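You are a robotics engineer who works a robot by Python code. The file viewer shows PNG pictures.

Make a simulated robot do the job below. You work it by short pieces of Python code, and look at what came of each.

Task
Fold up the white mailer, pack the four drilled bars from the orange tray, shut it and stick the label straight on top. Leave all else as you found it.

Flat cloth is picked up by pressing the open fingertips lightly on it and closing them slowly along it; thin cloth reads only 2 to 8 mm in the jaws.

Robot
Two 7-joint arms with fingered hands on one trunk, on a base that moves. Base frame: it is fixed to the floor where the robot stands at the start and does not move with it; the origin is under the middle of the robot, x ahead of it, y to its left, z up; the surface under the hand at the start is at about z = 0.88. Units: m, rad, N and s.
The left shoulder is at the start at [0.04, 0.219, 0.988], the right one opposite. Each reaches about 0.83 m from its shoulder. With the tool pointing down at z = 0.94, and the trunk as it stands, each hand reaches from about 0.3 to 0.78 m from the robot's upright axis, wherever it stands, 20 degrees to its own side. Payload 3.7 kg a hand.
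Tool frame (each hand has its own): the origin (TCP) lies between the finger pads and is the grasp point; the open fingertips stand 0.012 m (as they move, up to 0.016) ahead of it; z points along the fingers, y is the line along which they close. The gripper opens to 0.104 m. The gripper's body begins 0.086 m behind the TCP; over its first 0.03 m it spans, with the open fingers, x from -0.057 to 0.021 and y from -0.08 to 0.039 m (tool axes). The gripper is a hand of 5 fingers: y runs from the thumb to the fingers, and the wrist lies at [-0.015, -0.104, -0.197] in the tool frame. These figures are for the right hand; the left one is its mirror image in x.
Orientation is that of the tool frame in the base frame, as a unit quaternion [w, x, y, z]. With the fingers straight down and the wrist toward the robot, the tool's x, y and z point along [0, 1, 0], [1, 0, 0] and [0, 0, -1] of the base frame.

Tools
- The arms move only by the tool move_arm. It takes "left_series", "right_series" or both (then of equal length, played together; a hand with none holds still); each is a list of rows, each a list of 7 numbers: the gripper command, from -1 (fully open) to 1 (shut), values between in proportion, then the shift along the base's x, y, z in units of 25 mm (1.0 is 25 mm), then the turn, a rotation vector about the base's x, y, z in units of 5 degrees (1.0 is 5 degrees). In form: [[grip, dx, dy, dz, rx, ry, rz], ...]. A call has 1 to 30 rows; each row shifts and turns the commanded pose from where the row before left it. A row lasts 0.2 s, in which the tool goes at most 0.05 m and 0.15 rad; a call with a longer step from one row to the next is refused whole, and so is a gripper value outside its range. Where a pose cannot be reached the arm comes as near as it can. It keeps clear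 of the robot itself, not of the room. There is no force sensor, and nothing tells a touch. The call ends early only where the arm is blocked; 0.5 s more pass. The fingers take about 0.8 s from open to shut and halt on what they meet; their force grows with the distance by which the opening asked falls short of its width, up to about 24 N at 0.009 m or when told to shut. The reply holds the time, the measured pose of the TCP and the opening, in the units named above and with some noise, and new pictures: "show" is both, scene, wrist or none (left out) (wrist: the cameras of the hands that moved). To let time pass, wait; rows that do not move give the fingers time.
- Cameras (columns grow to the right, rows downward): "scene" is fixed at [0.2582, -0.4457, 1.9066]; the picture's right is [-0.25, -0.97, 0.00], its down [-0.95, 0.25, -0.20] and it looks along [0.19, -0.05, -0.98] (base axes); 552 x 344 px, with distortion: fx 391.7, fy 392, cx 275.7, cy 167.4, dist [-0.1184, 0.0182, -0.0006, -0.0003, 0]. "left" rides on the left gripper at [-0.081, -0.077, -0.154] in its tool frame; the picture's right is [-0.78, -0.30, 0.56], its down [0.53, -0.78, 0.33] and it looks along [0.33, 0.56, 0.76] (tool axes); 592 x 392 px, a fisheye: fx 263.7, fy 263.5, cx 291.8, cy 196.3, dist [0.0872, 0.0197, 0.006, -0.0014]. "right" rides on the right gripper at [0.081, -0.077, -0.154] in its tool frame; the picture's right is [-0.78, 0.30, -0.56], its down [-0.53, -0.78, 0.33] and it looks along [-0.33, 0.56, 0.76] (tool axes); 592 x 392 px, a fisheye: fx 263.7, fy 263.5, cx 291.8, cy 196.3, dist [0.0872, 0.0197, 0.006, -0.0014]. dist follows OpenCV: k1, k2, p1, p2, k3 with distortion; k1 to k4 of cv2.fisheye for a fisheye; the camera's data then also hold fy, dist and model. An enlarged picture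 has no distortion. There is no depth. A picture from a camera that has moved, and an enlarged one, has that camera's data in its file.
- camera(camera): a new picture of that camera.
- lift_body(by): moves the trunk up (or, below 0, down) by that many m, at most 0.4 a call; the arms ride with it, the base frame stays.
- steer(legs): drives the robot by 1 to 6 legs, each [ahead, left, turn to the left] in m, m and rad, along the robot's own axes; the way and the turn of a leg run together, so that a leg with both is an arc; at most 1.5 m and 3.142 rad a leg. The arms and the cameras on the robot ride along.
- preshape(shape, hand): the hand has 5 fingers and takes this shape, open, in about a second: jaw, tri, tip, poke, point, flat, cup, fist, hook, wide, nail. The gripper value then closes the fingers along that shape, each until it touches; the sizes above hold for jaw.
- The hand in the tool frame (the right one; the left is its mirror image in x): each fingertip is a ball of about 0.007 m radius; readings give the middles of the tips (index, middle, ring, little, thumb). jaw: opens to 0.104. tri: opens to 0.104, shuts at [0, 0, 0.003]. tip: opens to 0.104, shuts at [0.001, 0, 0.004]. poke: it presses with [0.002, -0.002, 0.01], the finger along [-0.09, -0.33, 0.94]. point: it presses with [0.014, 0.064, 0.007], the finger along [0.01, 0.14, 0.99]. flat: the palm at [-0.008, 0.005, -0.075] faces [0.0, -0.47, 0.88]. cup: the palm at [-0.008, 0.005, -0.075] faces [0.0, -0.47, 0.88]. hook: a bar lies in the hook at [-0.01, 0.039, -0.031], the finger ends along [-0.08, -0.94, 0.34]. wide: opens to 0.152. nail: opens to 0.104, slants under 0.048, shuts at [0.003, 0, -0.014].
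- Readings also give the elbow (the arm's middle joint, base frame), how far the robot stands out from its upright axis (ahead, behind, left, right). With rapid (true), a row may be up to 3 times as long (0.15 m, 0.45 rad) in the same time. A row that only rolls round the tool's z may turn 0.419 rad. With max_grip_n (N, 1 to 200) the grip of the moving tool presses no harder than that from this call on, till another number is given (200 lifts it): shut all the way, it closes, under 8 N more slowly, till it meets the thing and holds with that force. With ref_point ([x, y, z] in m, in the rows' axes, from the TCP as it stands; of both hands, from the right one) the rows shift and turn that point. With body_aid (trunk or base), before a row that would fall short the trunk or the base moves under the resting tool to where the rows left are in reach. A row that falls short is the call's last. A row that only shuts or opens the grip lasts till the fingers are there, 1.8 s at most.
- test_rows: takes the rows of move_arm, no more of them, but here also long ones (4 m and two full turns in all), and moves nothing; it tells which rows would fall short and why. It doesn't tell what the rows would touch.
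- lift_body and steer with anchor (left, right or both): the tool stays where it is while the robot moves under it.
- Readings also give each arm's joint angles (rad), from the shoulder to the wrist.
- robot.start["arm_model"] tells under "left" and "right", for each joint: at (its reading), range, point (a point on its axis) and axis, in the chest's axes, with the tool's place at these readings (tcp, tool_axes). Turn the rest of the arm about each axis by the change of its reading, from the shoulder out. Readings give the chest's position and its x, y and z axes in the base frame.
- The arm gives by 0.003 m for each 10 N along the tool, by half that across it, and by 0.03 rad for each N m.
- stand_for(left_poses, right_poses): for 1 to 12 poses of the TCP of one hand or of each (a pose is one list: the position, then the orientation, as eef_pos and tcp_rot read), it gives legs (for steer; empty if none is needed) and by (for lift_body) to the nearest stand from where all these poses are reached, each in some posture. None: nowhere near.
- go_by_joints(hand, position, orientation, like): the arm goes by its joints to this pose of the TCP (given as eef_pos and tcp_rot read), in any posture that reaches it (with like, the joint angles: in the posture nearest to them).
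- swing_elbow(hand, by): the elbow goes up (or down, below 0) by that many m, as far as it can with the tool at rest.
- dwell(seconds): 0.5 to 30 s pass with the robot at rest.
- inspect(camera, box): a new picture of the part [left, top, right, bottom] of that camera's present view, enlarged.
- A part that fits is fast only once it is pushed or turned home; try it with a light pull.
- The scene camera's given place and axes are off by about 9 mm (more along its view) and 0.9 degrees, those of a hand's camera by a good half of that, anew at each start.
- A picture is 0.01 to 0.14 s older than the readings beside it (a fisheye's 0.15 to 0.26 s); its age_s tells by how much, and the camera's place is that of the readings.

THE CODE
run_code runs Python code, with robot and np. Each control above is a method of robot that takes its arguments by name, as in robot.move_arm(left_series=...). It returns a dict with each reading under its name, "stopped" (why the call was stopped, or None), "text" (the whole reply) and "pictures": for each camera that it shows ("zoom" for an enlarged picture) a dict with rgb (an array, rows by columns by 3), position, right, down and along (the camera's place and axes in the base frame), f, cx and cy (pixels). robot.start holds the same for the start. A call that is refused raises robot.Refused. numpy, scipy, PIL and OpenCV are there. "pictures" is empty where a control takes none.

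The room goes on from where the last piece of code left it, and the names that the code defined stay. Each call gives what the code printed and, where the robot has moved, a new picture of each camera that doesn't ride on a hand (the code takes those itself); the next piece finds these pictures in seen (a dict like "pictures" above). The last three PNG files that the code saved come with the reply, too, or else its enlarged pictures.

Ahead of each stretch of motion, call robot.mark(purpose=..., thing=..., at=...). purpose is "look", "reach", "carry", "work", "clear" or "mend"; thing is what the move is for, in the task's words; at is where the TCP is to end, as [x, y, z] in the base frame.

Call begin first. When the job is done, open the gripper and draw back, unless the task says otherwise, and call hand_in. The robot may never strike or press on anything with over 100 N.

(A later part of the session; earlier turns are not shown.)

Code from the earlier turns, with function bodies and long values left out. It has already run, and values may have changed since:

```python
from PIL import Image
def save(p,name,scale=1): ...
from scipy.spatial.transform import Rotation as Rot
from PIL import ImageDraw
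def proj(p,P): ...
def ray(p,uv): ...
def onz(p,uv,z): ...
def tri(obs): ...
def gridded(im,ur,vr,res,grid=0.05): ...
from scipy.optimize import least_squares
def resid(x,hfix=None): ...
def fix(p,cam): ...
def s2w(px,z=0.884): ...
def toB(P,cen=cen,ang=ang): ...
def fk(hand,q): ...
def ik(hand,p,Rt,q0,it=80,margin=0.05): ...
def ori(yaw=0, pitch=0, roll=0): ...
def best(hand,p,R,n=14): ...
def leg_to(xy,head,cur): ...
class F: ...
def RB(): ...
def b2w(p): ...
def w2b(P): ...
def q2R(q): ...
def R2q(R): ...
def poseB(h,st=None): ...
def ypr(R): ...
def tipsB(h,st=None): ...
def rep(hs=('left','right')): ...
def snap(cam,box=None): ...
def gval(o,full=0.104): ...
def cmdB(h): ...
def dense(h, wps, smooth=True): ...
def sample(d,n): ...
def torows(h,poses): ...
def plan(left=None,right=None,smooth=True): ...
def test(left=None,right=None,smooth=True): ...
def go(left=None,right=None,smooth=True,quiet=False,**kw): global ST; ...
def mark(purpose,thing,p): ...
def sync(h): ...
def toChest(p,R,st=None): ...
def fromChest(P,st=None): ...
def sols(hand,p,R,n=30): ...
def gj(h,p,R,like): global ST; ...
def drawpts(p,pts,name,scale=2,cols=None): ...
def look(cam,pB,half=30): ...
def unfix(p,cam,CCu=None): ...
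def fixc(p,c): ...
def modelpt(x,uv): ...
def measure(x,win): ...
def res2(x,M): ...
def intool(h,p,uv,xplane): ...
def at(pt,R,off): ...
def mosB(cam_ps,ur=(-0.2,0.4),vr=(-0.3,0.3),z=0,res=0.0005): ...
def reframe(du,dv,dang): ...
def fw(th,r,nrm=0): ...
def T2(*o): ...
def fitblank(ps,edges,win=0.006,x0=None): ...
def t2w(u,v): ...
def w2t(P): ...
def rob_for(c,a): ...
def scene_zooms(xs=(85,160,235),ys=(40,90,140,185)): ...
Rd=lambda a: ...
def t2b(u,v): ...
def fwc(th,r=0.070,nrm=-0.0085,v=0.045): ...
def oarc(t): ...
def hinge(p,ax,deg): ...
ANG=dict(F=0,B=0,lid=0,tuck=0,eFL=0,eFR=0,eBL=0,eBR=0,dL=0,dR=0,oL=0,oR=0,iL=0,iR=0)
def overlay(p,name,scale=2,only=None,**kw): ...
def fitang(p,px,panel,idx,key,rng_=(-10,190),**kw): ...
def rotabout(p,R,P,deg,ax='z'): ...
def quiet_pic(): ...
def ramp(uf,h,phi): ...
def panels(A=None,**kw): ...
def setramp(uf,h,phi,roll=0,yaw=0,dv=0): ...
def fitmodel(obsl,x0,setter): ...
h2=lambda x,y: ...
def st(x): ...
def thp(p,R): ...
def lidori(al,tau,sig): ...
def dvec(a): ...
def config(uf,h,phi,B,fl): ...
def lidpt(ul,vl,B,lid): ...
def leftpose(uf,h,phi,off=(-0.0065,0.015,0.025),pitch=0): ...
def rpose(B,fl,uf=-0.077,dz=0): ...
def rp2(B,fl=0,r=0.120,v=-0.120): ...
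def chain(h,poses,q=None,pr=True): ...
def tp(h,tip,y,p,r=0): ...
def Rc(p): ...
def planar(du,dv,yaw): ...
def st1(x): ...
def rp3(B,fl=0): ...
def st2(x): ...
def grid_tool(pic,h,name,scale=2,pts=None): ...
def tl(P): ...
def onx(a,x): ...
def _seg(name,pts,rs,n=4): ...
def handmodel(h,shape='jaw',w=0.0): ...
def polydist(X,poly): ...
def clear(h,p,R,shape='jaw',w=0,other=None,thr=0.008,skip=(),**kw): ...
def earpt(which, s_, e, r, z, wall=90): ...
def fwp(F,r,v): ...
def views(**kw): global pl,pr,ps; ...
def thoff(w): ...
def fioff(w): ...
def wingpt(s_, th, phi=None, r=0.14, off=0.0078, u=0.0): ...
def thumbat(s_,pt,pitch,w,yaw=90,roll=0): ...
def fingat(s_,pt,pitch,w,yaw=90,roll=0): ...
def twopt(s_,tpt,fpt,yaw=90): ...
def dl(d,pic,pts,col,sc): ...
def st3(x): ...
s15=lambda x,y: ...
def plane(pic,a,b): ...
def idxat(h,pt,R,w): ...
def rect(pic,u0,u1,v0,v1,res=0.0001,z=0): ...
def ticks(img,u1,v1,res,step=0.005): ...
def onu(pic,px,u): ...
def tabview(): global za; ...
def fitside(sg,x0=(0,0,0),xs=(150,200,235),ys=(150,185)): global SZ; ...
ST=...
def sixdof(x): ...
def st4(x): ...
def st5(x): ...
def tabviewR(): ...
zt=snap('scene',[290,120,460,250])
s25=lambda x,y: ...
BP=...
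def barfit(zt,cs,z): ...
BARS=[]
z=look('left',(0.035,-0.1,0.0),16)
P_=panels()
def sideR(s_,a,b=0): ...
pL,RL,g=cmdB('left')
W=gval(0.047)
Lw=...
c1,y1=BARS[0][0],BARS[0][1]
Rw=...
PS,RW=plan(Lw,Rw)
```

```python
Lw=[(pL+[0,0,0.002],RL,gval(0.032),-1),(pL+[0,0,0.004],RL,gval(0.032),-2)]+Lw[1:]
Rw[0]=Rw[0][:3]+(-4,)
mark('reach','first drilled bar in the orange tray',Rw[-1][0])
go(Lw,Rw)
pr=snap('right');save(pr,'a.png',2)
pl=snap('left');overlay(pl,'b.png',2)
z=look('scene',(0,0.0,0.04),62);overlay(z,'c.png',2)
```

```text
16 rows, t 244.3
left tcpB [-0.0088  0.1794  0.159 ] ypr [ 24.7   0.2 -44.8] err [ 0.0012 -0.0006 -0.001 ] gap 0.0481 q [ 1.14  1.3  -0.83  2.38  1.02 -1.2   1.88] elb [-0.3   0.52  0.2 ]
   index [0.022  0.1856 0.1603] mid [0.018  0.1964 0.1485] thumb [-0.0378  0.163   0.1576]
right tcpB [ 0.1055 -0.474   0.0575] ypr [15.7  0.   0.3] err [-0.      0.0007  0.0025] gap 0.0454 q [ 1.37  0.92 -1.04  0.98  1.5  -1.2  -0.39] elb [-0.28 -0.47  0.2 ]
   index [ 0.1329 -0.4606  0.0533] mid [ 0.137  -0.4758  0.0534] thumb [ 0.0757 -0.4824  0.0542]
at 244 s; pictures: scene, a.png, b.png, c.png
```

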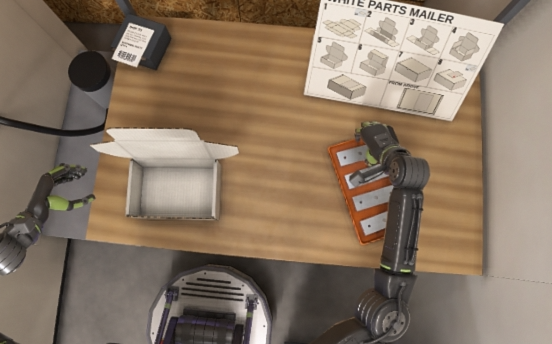

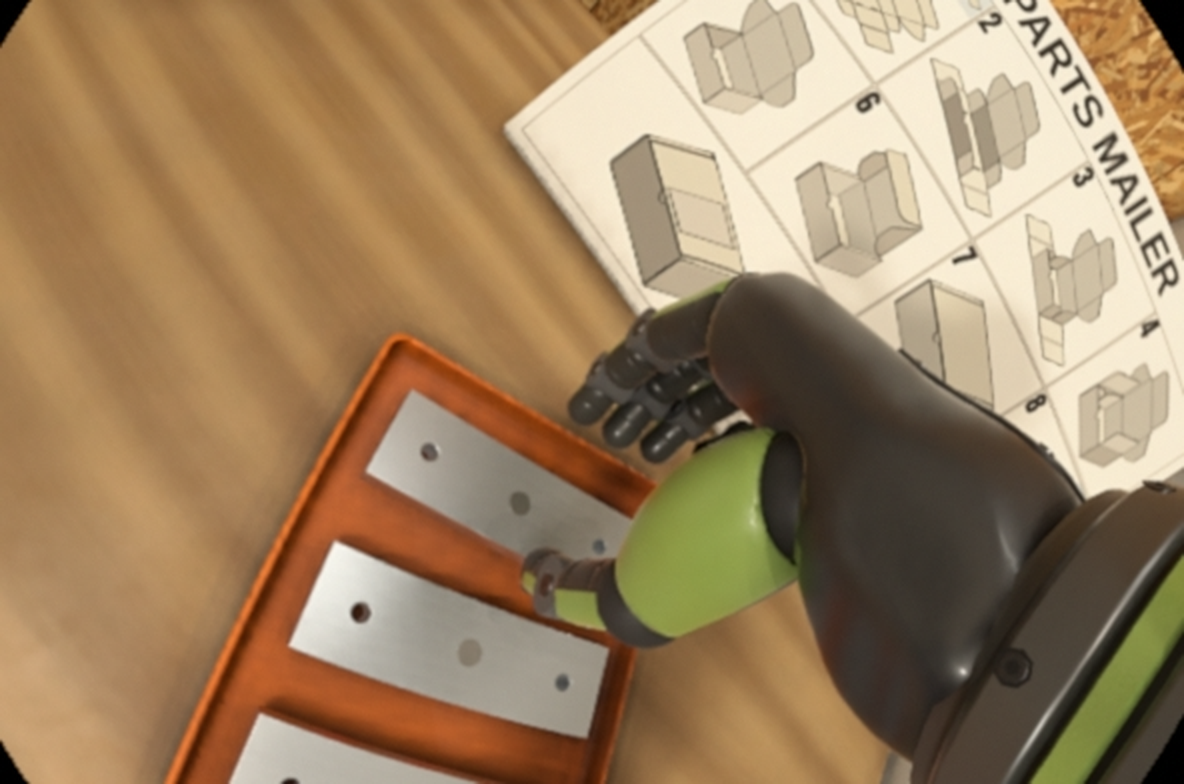

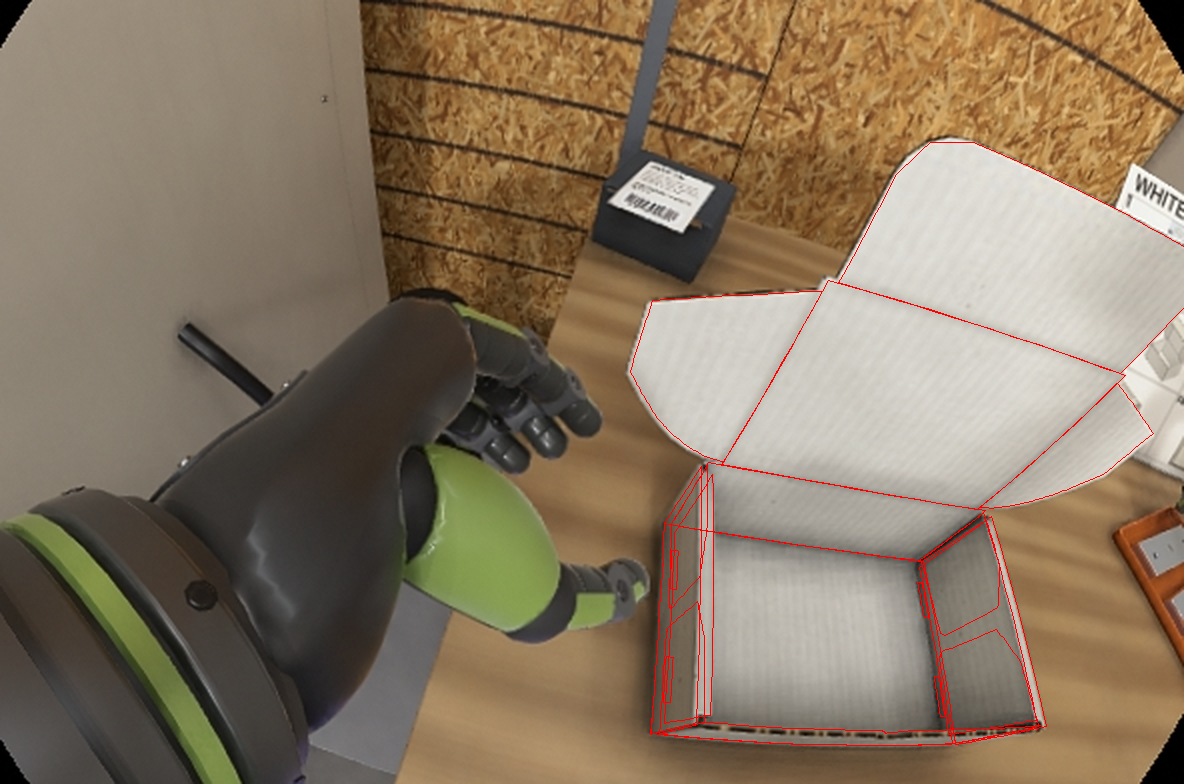

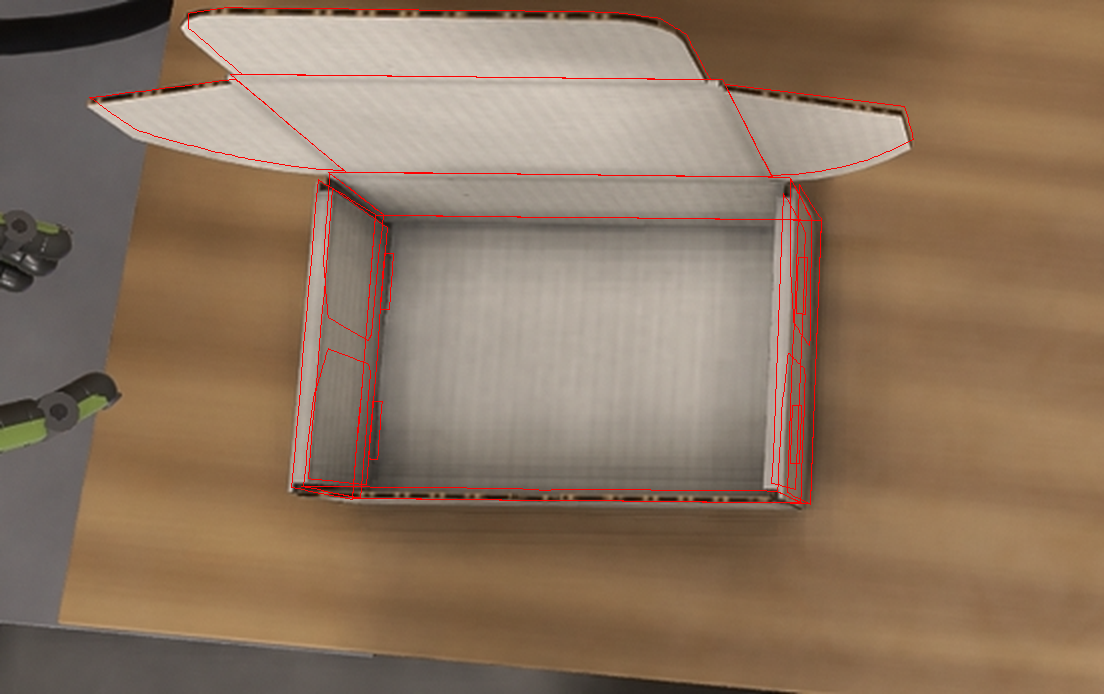

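```python
zr=snap('right',[140,170,330,380]);save(zr,'a.png',1.5);print(zr['f'],zr['rgb'].shape)
def mk(pic,pts,name,scale=1.5):
    im=Image.fromarray(np.asarray(pic['rgb']).astype(np.uint8));im=im.resize((int(im.width*scale),int(im.height*scale)),Image.LANCZOS);d=ImageDraw.Draw(im)
    for P in pts:
        x,y=(proj(pic,b2w(P))[0]+.5)*scale-.5;d.line([x-6,y,x+6,y],fill=(0,255,255));d.line([x,y-6,x,y+6],fill=(0,255,255))
    im.save(name)
pts=[w2b(onz(zt,s25(*c),0.882+0.013)[0]) for cs in BP for c in cs]
mk(zr,pts,'b.png')
```

```text
608.6 (592, 592, 3)
at 244 s; pictures: a.png, b.png
```

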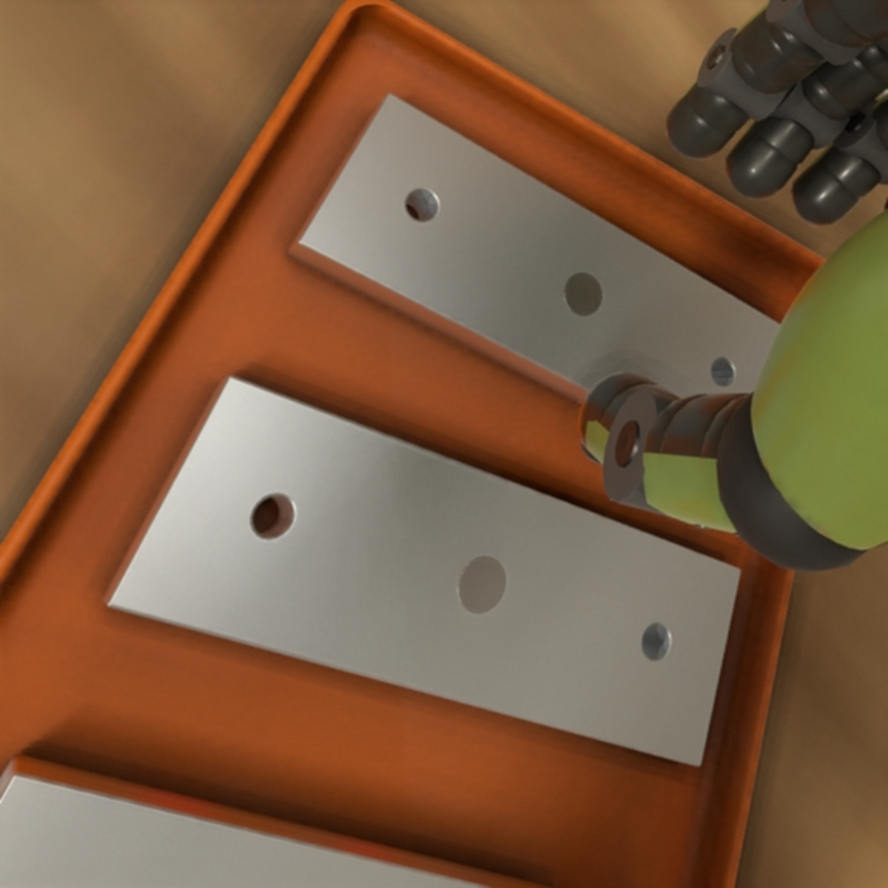

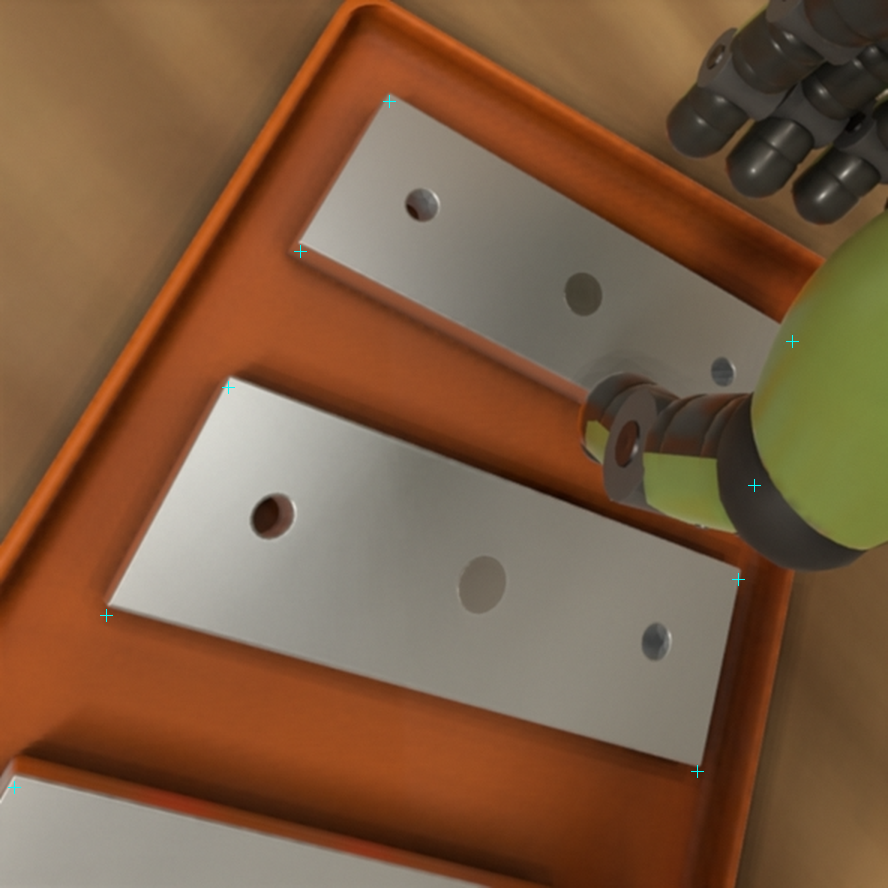

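```python
cr=[(390,94),(299,242),(230,377),(741,569),(700,766),(108,604),(15,775)]
cs=[BP[0][0],BP[0][3],BP[1][0],BP[1][1],BP[1][2],BP[1][3],BP[2][0]]
for z in (0.010,0.013,0.016,0.019):
    A=np.array([w2b(onz(zr,s15(*c),0.882+z)[0]) for c in cr]);B=np.array([w2b(onz(zt,s25(*c),0.882+z)[0]) for c in cs])
    D=A-B;print(z,D.mean(0),D.std(0))
for a,b in zip(cr,cs):
    X,e=tri([(zr,s15(*a)),(zt,s25(*b))]);print(w2b(X),np.round(e,4))
zl=snap('left',[310,210,540,385]);overlay(zl,'a.png',2);print(zl['f'])
zs=look('scene',(0,0.0,0.04),50);save(zs,'b.png',2.5)
```

```text
0.01 [ 0.0013  0.001  -0.    ] [0.0007 0.0012 0.    ]
0.013 [0.0013 0.001  0.    ] [0.0003 0.0005 0.    ]
0.016 [ 0.0013  0.001  -0.    ] [0.0005 0.0003 0.    ]
0.019 [0.0013 0.0011 0.    ] [0.0009 0.001  0.    ]
[ 0.1062 -0.4114  0.0182] [0. 0.]
[ 0.0695 -0.4212  0.0229] [0.0002 0.0002]
[ 0.045  -0.4303  0.0207] [0.0008 0.0008]
[ 0.0853 -0.5441  0.0134] [0.0011 0.0011]
[ 0.0501 -0.5564  0.0127] [0.0006 0.0006]
[ 0.0112 -0.4437  0.01  ] [0.0007 0.0007]
[-0.0107 -0.4511  0.0098] [0.0007 0.0007]
448.9
at 244 s; pictures: a.png, b.png
```

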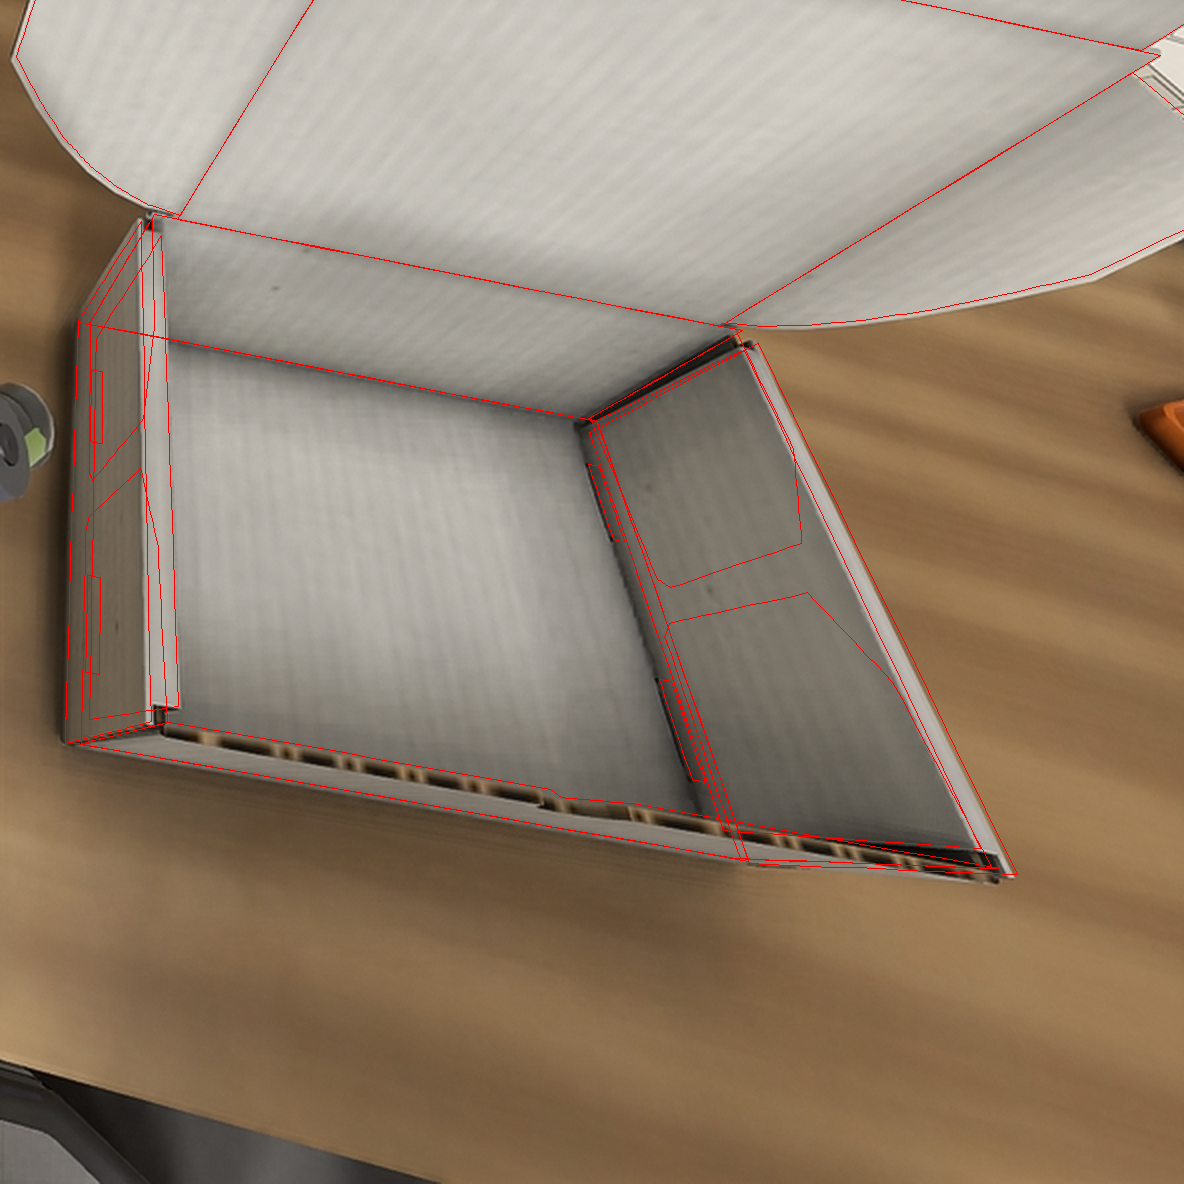

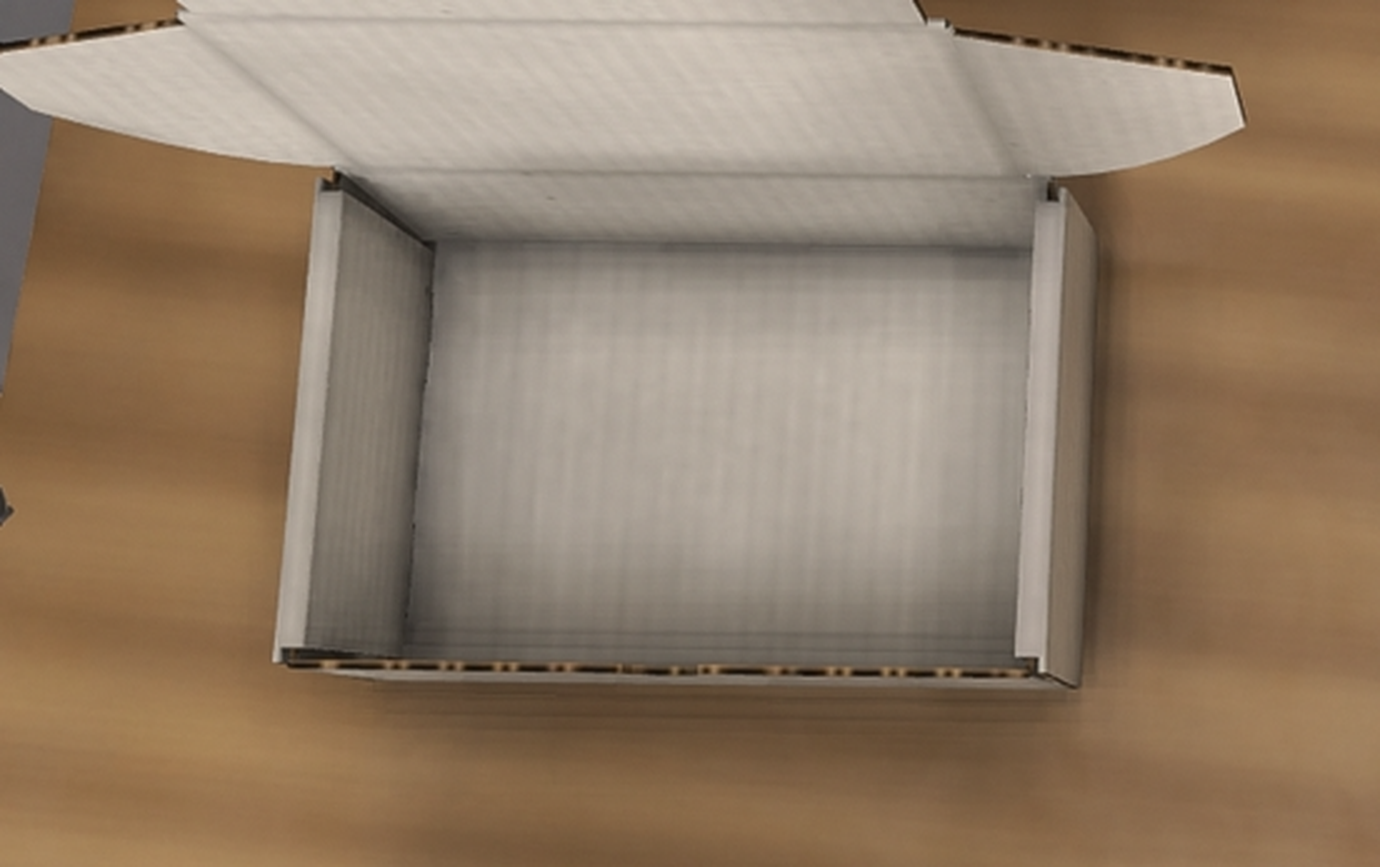

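```python
BC=[]
for cs in BP:
    c,y,L_,W_=barfit(zt,cs,0.0145);BC.append((c+[0.0013,0.001,0],y))
def bargrasp(i,z):
    c,y=BC[i];R=ori(y,1,0);p=c+0.004*R[:,0];p[2]=z;return p,R
p,R=bargrasp(0,0.013)
mark('reach','first drilled bar in the orange tray',p)
go(None,[(p+[0,0,0.016],R,W,-2),(p,R,W,-2),(p,R,W,-1)])
z=look('right',p,50);save(z,'a.png',1.5)
```

```text
5 rows, t 245.4
right tcpB [ 0.1049 -0.4674  0.0156] ypr [15.7  1.1 -0.1] err [-0.0004  0.0021  0.0026] gap 0.0454 q [ 1.26  0.94 -1.03  1.03  1.5  -1.09 -0.38] elb [-0.28 -0.47  0.18]
   index [ 0.1325 -0.454   0.0119] mid [ 0.1361 -0.4696  0.013 ] thumb [ 0.0753 -0.4758  0.0117]
at 245 s; pictures: scene, a.png
```

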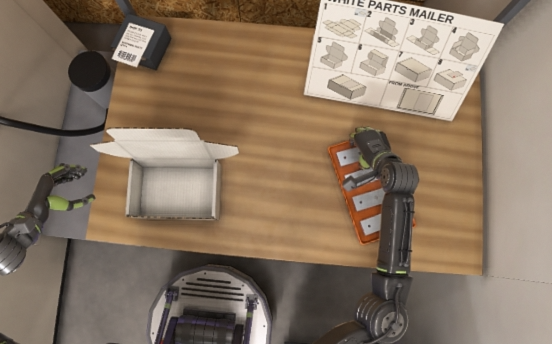

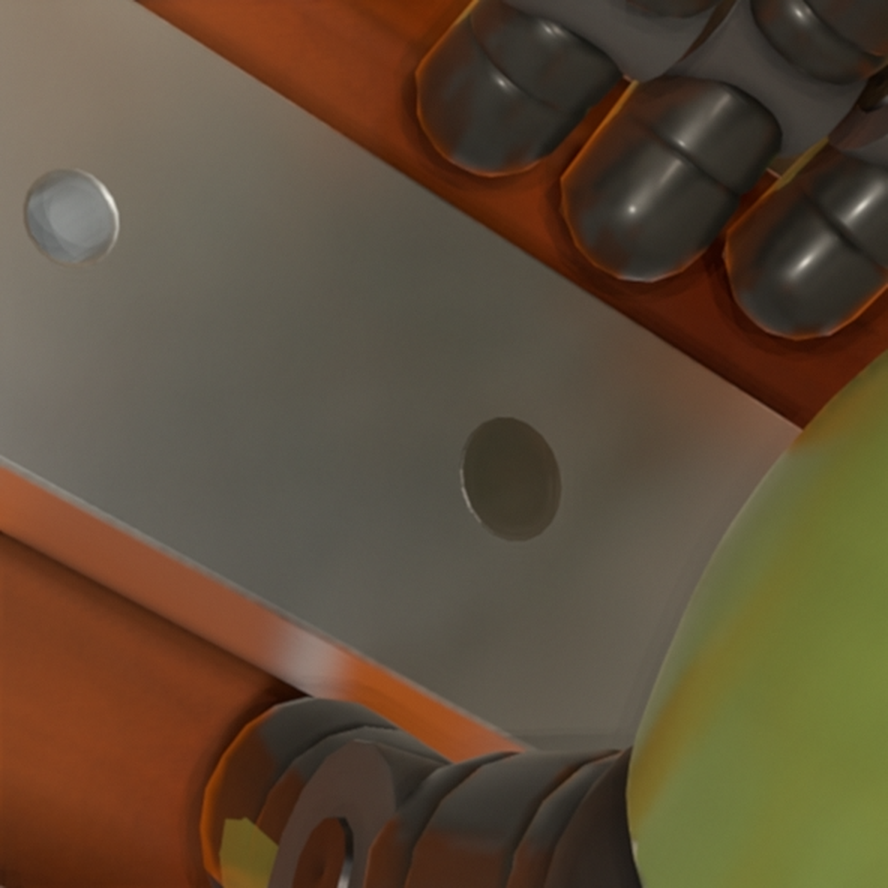

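```python
print(np.array(ST['right_fingertips']).round(4))
for zz in (0.013,0.0145,0.016,0.0175):
    n1=[w2b(onz(z,s15(*c),0.882+zz)[0]) for c in [(0,457),(500,732)]];f1=[w2b(onz(z,s15(*c),0.882+zz)[0]) for c in [(135,0),(800,428)]]
    d=n1[1]-n1[0];d/=np.linalg.norm(d);nn=np.array([-d[1],d[0],0]);cc=w2b(onz(z,s15(510,479),0.882+zz)[0])
    o=w2b(z['position']);dd=RB().T@ray(z,s15(150,617))[0];bt=o+dd*((n1[0]-o)@nn)/(dd@nn)
    print(zz,'width',[(f-n1[0])@nn for f in f1],'centre',cc,'yaw',np.degrees(np.arctan2(nn[1],nn[0])),'bottom',bt[2])
print(BC[0])
```

```text
[[ 0.0055  0.0301  0.0042]
 [-0.0105  0.0294  0.0032]
 [-0.0268  0.0304  0.0003]
 [-0.0426  0.0329 -0.0116]
 [ 0.     -0.0309  0.0033]]
0.013 width [np.float64(0.03743266064042469), np.float64(0.03773019304609893)] centre [ 0.1063 -0.4759  0.013 ] yaw 15.788525555740152 bottom -0.0015160927992810547
0.0145 width [np.float64(0.037049158031535495), np.float64(0.03734364217796605)] centre [ 0.1053 -0.4753  0.0145] yaw 15.788525555740257 bottom 0.00013262651065204523
0.016 width [np.float64(0.03666565542264614), np.float64(0.03695709130983335)] centre [ 0.1044 -0.4746  0.016 ] yaw 15.788525555740176 bottom 0.001781345820585284
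0.0175 width [np.float64(0.03628215281375685), np.float64(0.03657054044170053)] centre [ 0.1034 -0.474   0.0175] yaw 15.788525555740204 bottom 0.0034300651305183283
(array([ 0.1064, -0.4734,  0.0145]), np.float64(15.647994146414561))
at 245 s; pictures: none, as the robot has not moved
```

```python
p,R,g=cmdB('right')
p=p+[0,-0.002,-0.0012]
mark('carry','first drilled bar',p+[0,0,0.05])
go(None,[(p,R,gval(0.036),-1),(p,R,gval(0.02),-1),(p,R,gval(0.02),-2)],quiet=True);rep(('right',));print(np.array(ST['right_fingertips']).round(4))
go(None,[(p+[0,0,0.012],R,None,-1),(p+[-0.006,0.012,0.06],R,None,-2)]);print(np.array(ST['right_fingertips']).round(4))
zb=snap('right',[200,130,380,330]);save(zb,'a.png',1.5)
z=look('left',p+[-0.006,0.012,0.06],25);save(z,'b.png',1.5)
```

```text
right tcpB [ 0.1057 -0.4691  0.014 ] ypr [15.7  0.7  0.1] err [0.0003 0.0025 0.0022] gap 0.0311 q [ 1.26  0.94 -1.03  1.02  1.5  -1.09 -0.39] elb [-0.28 -0.47  0.17]
   index [ 0.1273 -0.4571  0.0096] mid [ 0.1318 -0.4735  0.0107] thumb [ 0.083  -0.4747  0.0113]
[[ 0.0057  0.024   0.0047]
 [-0.0113  0.0239  0.0036]
 [-0.0271  0.0229  0.0003]
 [-0.043   0.0196 -0.0119]
 [ 0.0008 -0.0234  0.0024]]
3 rows, t 247.6
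right tcpB [ 0.098  -0.4576  0.0706] ypr [15.7  0.7  0.1] err [-0.0013  0.002  -0.0012] gap 0.0305 q [ 1.37  0.97 -1.05  1.1   1.49 -1.2  -0.3 ] elb [-0.29 -0.48  0.2 ]
   index [ 0.119  -0.4449  0.0668] mid [ 0.1241 -0.462   0.0673] thumb [ 0.0753 -0.4632  0.0679]
[[ 0.0065  0.0236  0.0041]
 [-0.0113  0.0239  0.0036]
 [-0.0271  0.0229  0.0003]
 [-0.043   0.0196 -0.0119]
 [ 0.0008 -0.0234  0.0024]]
at 248 s; pictures: scene, a.png, b.png
```

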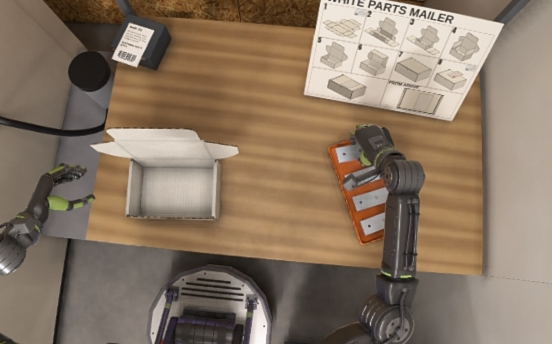

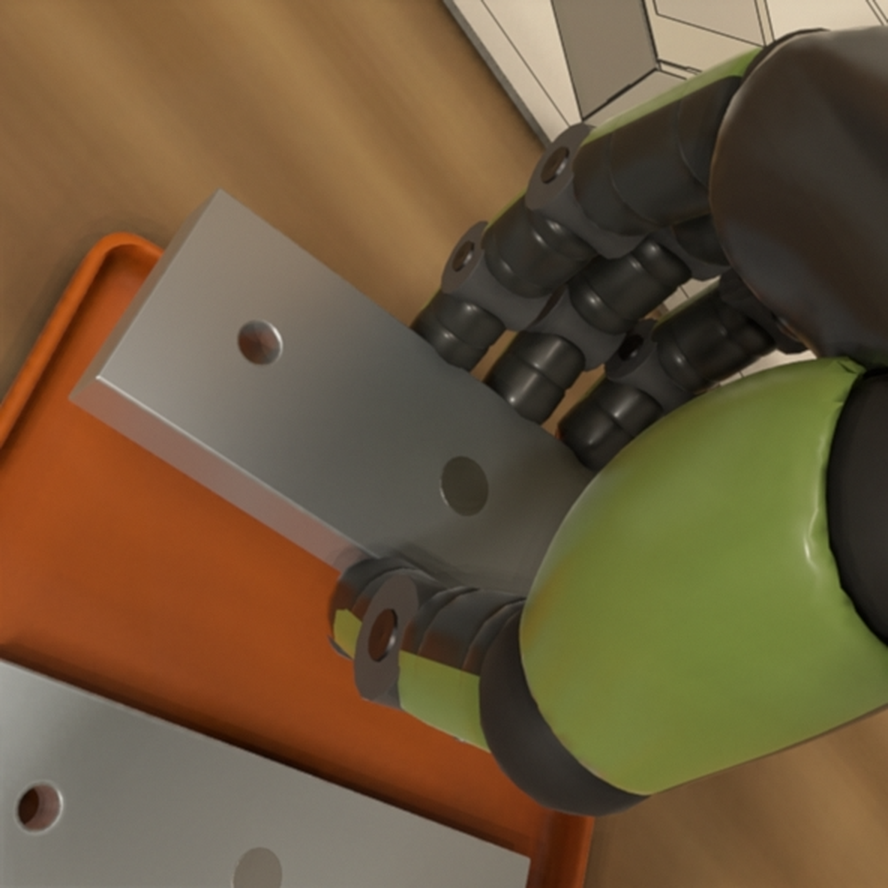

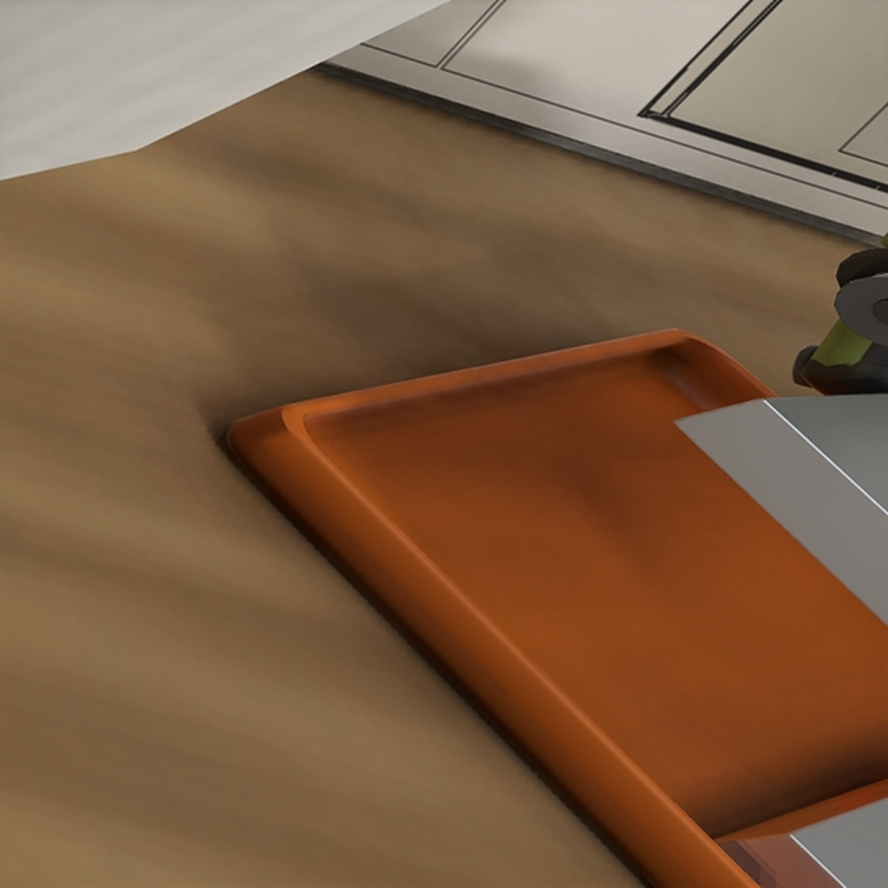

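```python
def barpose(pic,obs,h='right',pr_=True):
    # bar frame = tool axes, origin at the middle of its top; obs: (px,(x,y,z)) ; returns p,R in tool frame
    p,R=poseB(h)
    def rs(x):
        Q=Rot.from_rotvec(x[3:]).as_matrix()
        return np.concatenate([proj(pic,b2w(p+R@(x[:3]+Q@np.array(o))))[0]-np.array(px) for px,o in obs]+[[x[1]*800]])
    s=least_squares(rs,[-0.004,0,0,0,0,0],x_scale=[.01]*3+[.1]*3)
    if pr_: print('in tool',s.x[:3],'rot deg',np.degrees(s.x[3:]).round(1),'res',np.abs(s.fun).max().round(1))
    return s.x[:3],Rot.from_rotvec(s.x[3:]).as_matrix()
hl,hw=0.0594,0.0186
bp,bR=barpose(zb,[(s15(221,191),(hl,hw,0)),(s15(97,377),(hl,-hw,0)),(s15(72,398),(hl,-hw,0.014)),(s15(260,342),(0.042,0,0)),(s15(464,486),(0,0,0))])
```

```text
in tool [-0.0051  0.0004  0.0008] rot deg [-1.3 -1.2  4. ] res 1.5
at 248 s; pictures: none, as the robot has not moved
```

```python
def barplace(u,v,ztop,bp,bR,yaw=90):
    Rb=ori(yaw,0,0);R=Rb@bR.T;return np.array((u,v,ztop))-R@bp,R
def barclear(p,R,bp,bR,thr=0.012):
    g=np.array([(x,y,z) for x in np.linspace(-hl,hl,9) for y in (-hw,0,hw) for z in (0,0.014)]);X=p+(bp+g@bR.T)@R.T
    return {n:round(polydist(X,poly).min()*1e3,1) for n,poly in panels().items() if n[0] not in 'se' and polydist(X,poly).min()<thr}
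planar(-0.0015,0.0015,0);ANG.update(F=88,B=87.5)
pA,RA=barplace(0.0005,0.0365,0.0145,bp,bR);print(pA,ypr(RA))
Rw=[(np.array((0.04,-0.35,0.118)),ori(42,0),None,-4),(np.array((-0.018,-0.19,0.128)),ori(76,0),None,-5),(np.array((-0.016,-0.05,0.128)),RA,None,-4),(pA+[-0.004,-0.008,0.108],RA,None,-2),(pA+[0,0,0.085],RA,None,-2)]
PS,RW=plan(None,Rw)
for b in PS['right']: print(b[0],clear('right',b[0],b[1],'jaw',0.033,other=('left',)+poseB('left')+('jaw',0.05),thr=0.015),barclear(b[0],b[1],bp,bR))
print(clear('right',pA,RA,'jaw',0.046,thr=0.015),barclear(pA,RA,bp,bR))
r=test(None,Rw)
```

```text
[-0.0046  0.0358  0.0154] [93.9452 -1.2546  1.2928]
[ 0.0834 -0.4337  0.0872]  | other cam-thumb 524 {}
[ 0.0681 -0.4068  0.101 ]  | other cam-thumb 511 {}
[ 0.0536 -0.3789  0.1118]  | other cam-thumb 498 {}
[ 0.04  -0.35   0.118]  | other palm-thumb 478 {}
[ 0.0256 -0.3199  0.1213]  | other index-thumb 443 {}
[ 0.0102 -0.2886  0.124 ]  | other index-thumb 407 {}
[-0.0039 -0.2563  0.1262]  | other index-thumb 372 {}
[-0.0141 -0.2234  0.1275]  | other index-thumb 337 {}
[-0.018 -0.19   0.128]  | other index-thumb 303 {}
[-0.0179 -0.1562  0.128 ]  | other index-thumb 269 {}
[-0.0175 -0.1218  0.128 ]  | other index-thumb 235 {}
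[-0.0169 -0.0864  0.128 ]  | other index-thumb 200 {}
[-0.016 -0.05   0.128]  | other middle-thumb 164 {}
[-0.0127 -0.0037  0.1267]  | other index-thumb 118 {}
[-0.0086  0.0278  0.1234]  | other index-thumb 87 {}
[-0.0062  0.0336  0.115 ]  | other index-thumb 82 {}
[-0.0046  0.0358  0.1004] wrist/tuck:13(z299) | other index-thumb 82 {'lid': np.float64(11.9)}
index/base:3(z11) middle/base:3(z11) ring/base:6(z14) thumb/base:5(z13) wrist/lid:7(z214) wrist/tuck:7(z214) middle/table:6(z11) {'base': np.float64(0.5), 'B': np.float64(8.1)}
17 rows: every row is in reach
right fingertips at the last pose, as now bent (base frame): [[0.458, -0.183, 0.979], [0.476, -0.186, 0.978], [0.491, -0.19, 0.982], [0.507, -0.196, 0.994], [0.455, -0.23, 0.981]]
at 248 s; pictures: scene
```

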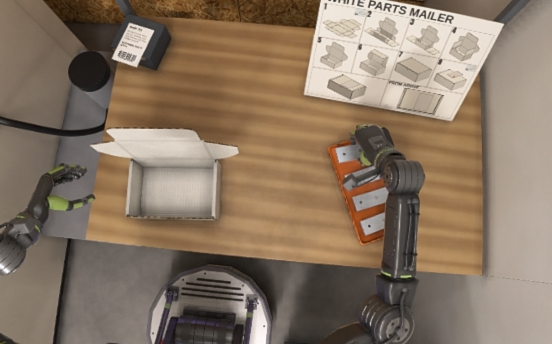

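```python
RA=ori(93,-1.2,0);pA=np.array((0.0005,0.0365,0.0145))-RA@bp
Rw=Rw[:2]+[(np.array((-0.016,-0.05,0.128)),RA,None,-4),(pA+[-0.004,-0.008,0.108],RA,None,-2),(pA+[0,0,0.085],RA,None,-2)]
mark('carry','first drilled bar',pA)
go(None,Rw)
def barcorners(bp,bR,h='right'):
    p,R=poseB(h);return [p+R@(bp+bR@np.array((x,y,z))) for x in (-hl,hl) for y in (-hw,hw) for z in (0,0.014)]
zl=snap('left',[310,170,540,385]);mk(zl,barcorners(bp,bR),'a.png',2)
zb=snap('right',[160,120,380,340]);mk(zb,barcorners(bp,bR),'b.png',1.5)
print(np.round(barcorners(bp,bR),4))
```

```text
17 rows, t 252.2
right tcpB [-0.0048  0.0372  0.0996] ypr [93.1 -1.   0.1] err [-0.0002  0.0013 -0.0007] gap 0.0295 q [ 1.48  0.22 -1.18  1.36  1.75 -1.39 -0.58] elb [-0.15 -0.29  0.21]
   index [-0.0126  0.0603  0.0951] mid [0.0051 0.0616 0.0955] thumb [-0.0036  0.014   0.0966]
[[ 0.0594  0.0184  0.0999]
 [ 0.0597  0.0185  0.0859]
 [ 0.0599  0.0556  0.1001]
 [ 0.0602  0.0557  0.0861]
 [-0.0594  0.0201  0.0975]
 [-0.0591  0.0202  0.0835]
 [-0.0588  0.0573  0.0977]
 [-0.0586  0.0573  0.0837]]
at 252 s; pictures: scene, a.png, b.png
```

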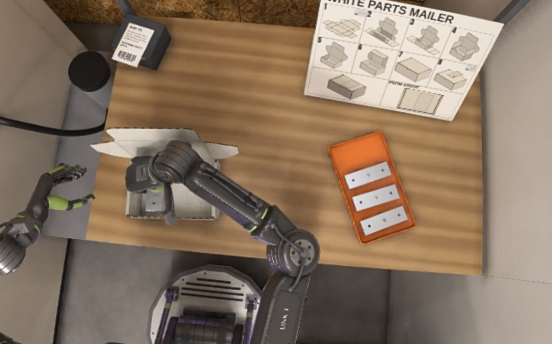

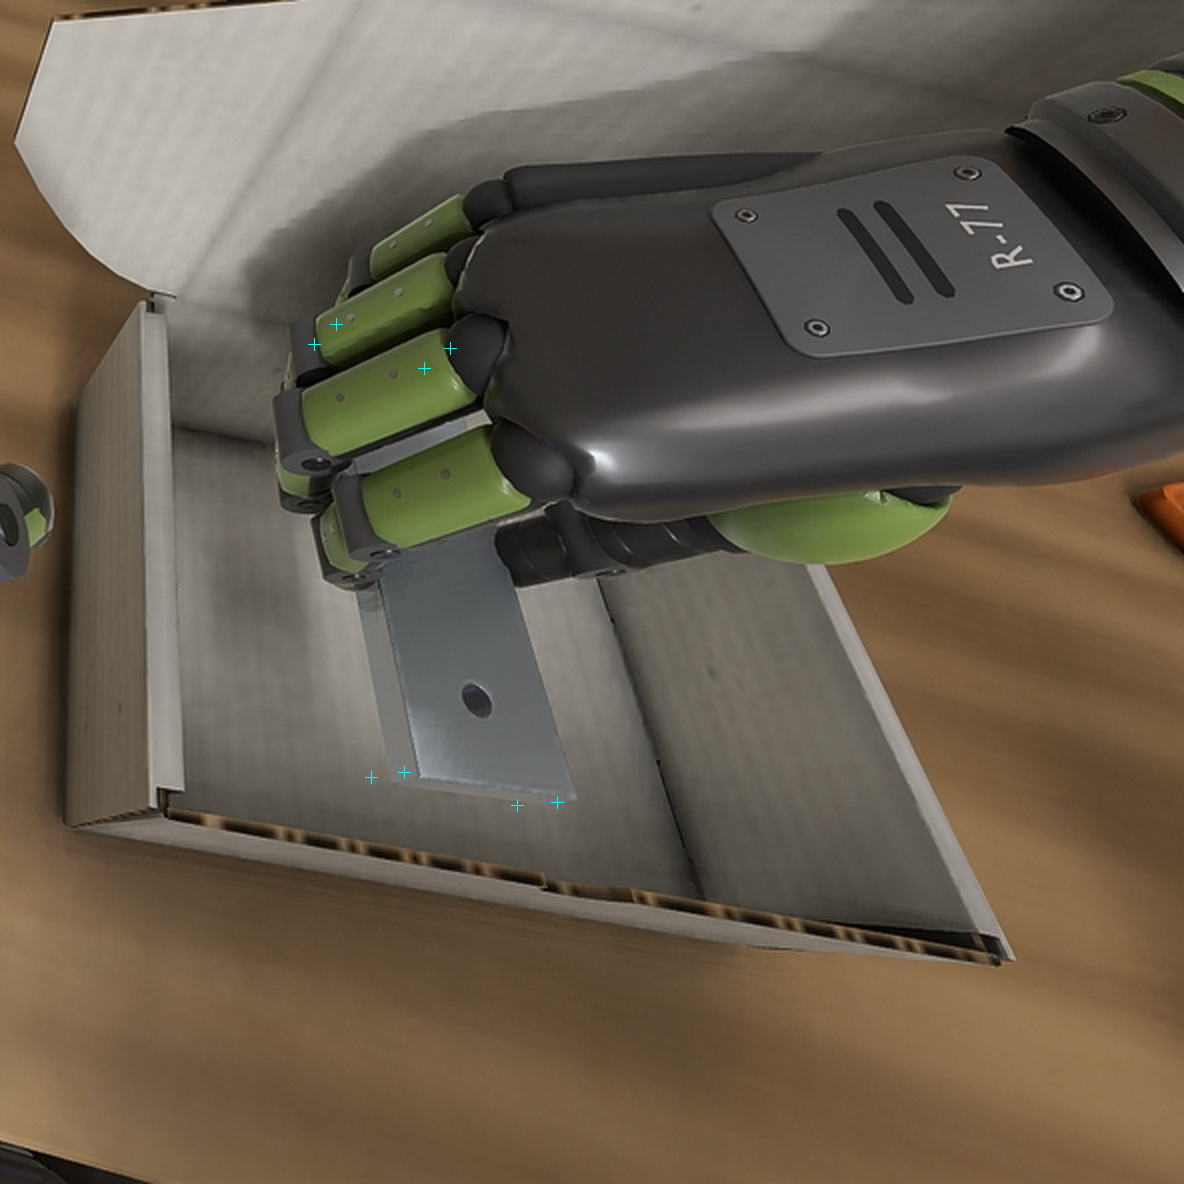

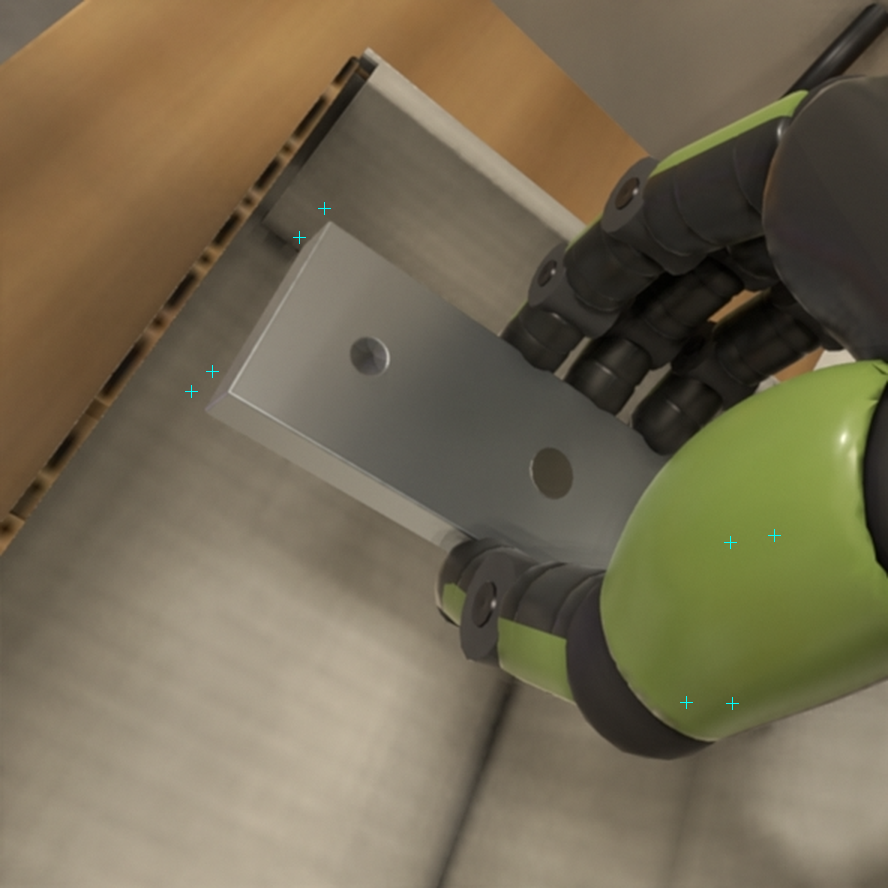

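```python
bp,bR=barpose(zb,[(s15(330,222),(hl,hw,0)),(s15(229,392),(hl,-hw,0)),(s15(206,410),(hl,-hw,0.014)),(s15(369,356),(0.042,0,0)),(s15(551,473),(0,0,0))])
print(np.round(barcorners(bp,bR),4));print(np.array(ST['right_fingertips']).round(4))
mk(zl,barcorners(bp,bR),'a.png',2)
```

```text
in tool [-0.0082  0.0005  0.0002] rot deg [-0.7 -0.7  1.7] res 1.4
[[ 0.0631  0.021   0.1001]
 [ 0.0633  0.0209  0.0861]
 [ 0.0622  0.0582  0.0998]
 [ 0.0624  0.0581  0.0858]
 [-0.0556  0.0181  0.0989]
 [-0.0555  0.018   0.0849]
 [-0.0565  0.0553  0.0986]
 [-0.0564  0.0552  0.0846]]
[[ 0.0065  0.0236  0.0041]
 [-0.0113  0.0239  0.0036]
 [-0.0272  0.024  -0.0003]
 [-0.043   0.0196 -0.0119]
 [ 0.     -0.0232  0.0034]]
at 252 s; pictures: a.png
```

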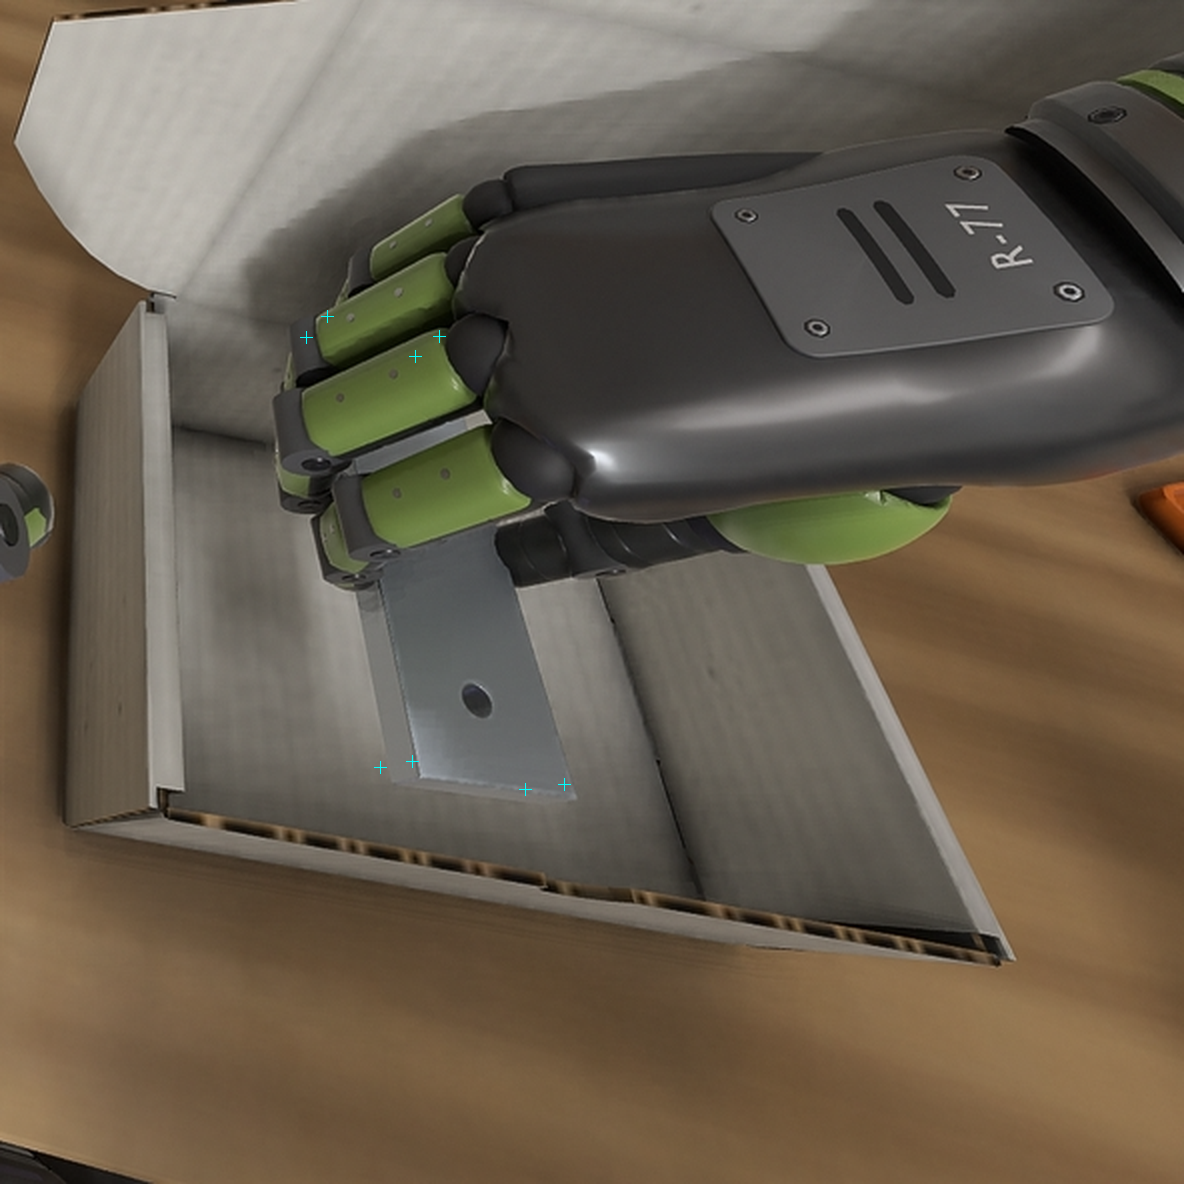

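```python
RA=ori(92,-0.7,0.3);pA=np.array((-0.0066,0.0355,0.0138))
mark('carry','first drilled bar',pA)
go(None,[(pA+[0,0,0.065],RA,None,-1),(pA+[0,0,0.012],RA,None,-3),(pA,RA,None,-2)])
mark('clear','first drilled bar',pA+[0,0,0.1])
go(None,[(pA,RA,W,-1),(pA,RA,W,-1),(pA+[0,0,0.02],RA,W,-1),(pA+[-0.004,-0.004,0.08],RA,W,-2),(np.array((-0.018,-0.01,0.118)),ori(88,0),W,-2),(np.array((-0.02,-0.19,0.125)),ori(72,0),W,-5)],quiet=True) if False else None
zl=snap('left',[310,170,540,385]);save(zl,'a.png',2)
zb=snap('right',[160,120,380,340]);save(zb,'b.png',1.5)
```

```text
6 rows, t 253.8
right tcpB [-0.0059  0.0375  0.0135] ypr [92.1 -0.5  0.6] err [ 0.0007  0.002  -0.0003] gap 0.029 q [ 1.32  0.25 -1.23  1.4   1.65 -1.27 -0.62] elb [-0.16 -0.3   0.15]
   index [-0.0122  0.0606  0.0091] mid [0.0032 0.0615 0.0092] thumb [-0.0055  0.0136  0.01  ]
at 254 s; pictures: scene, a.png, b.png
```

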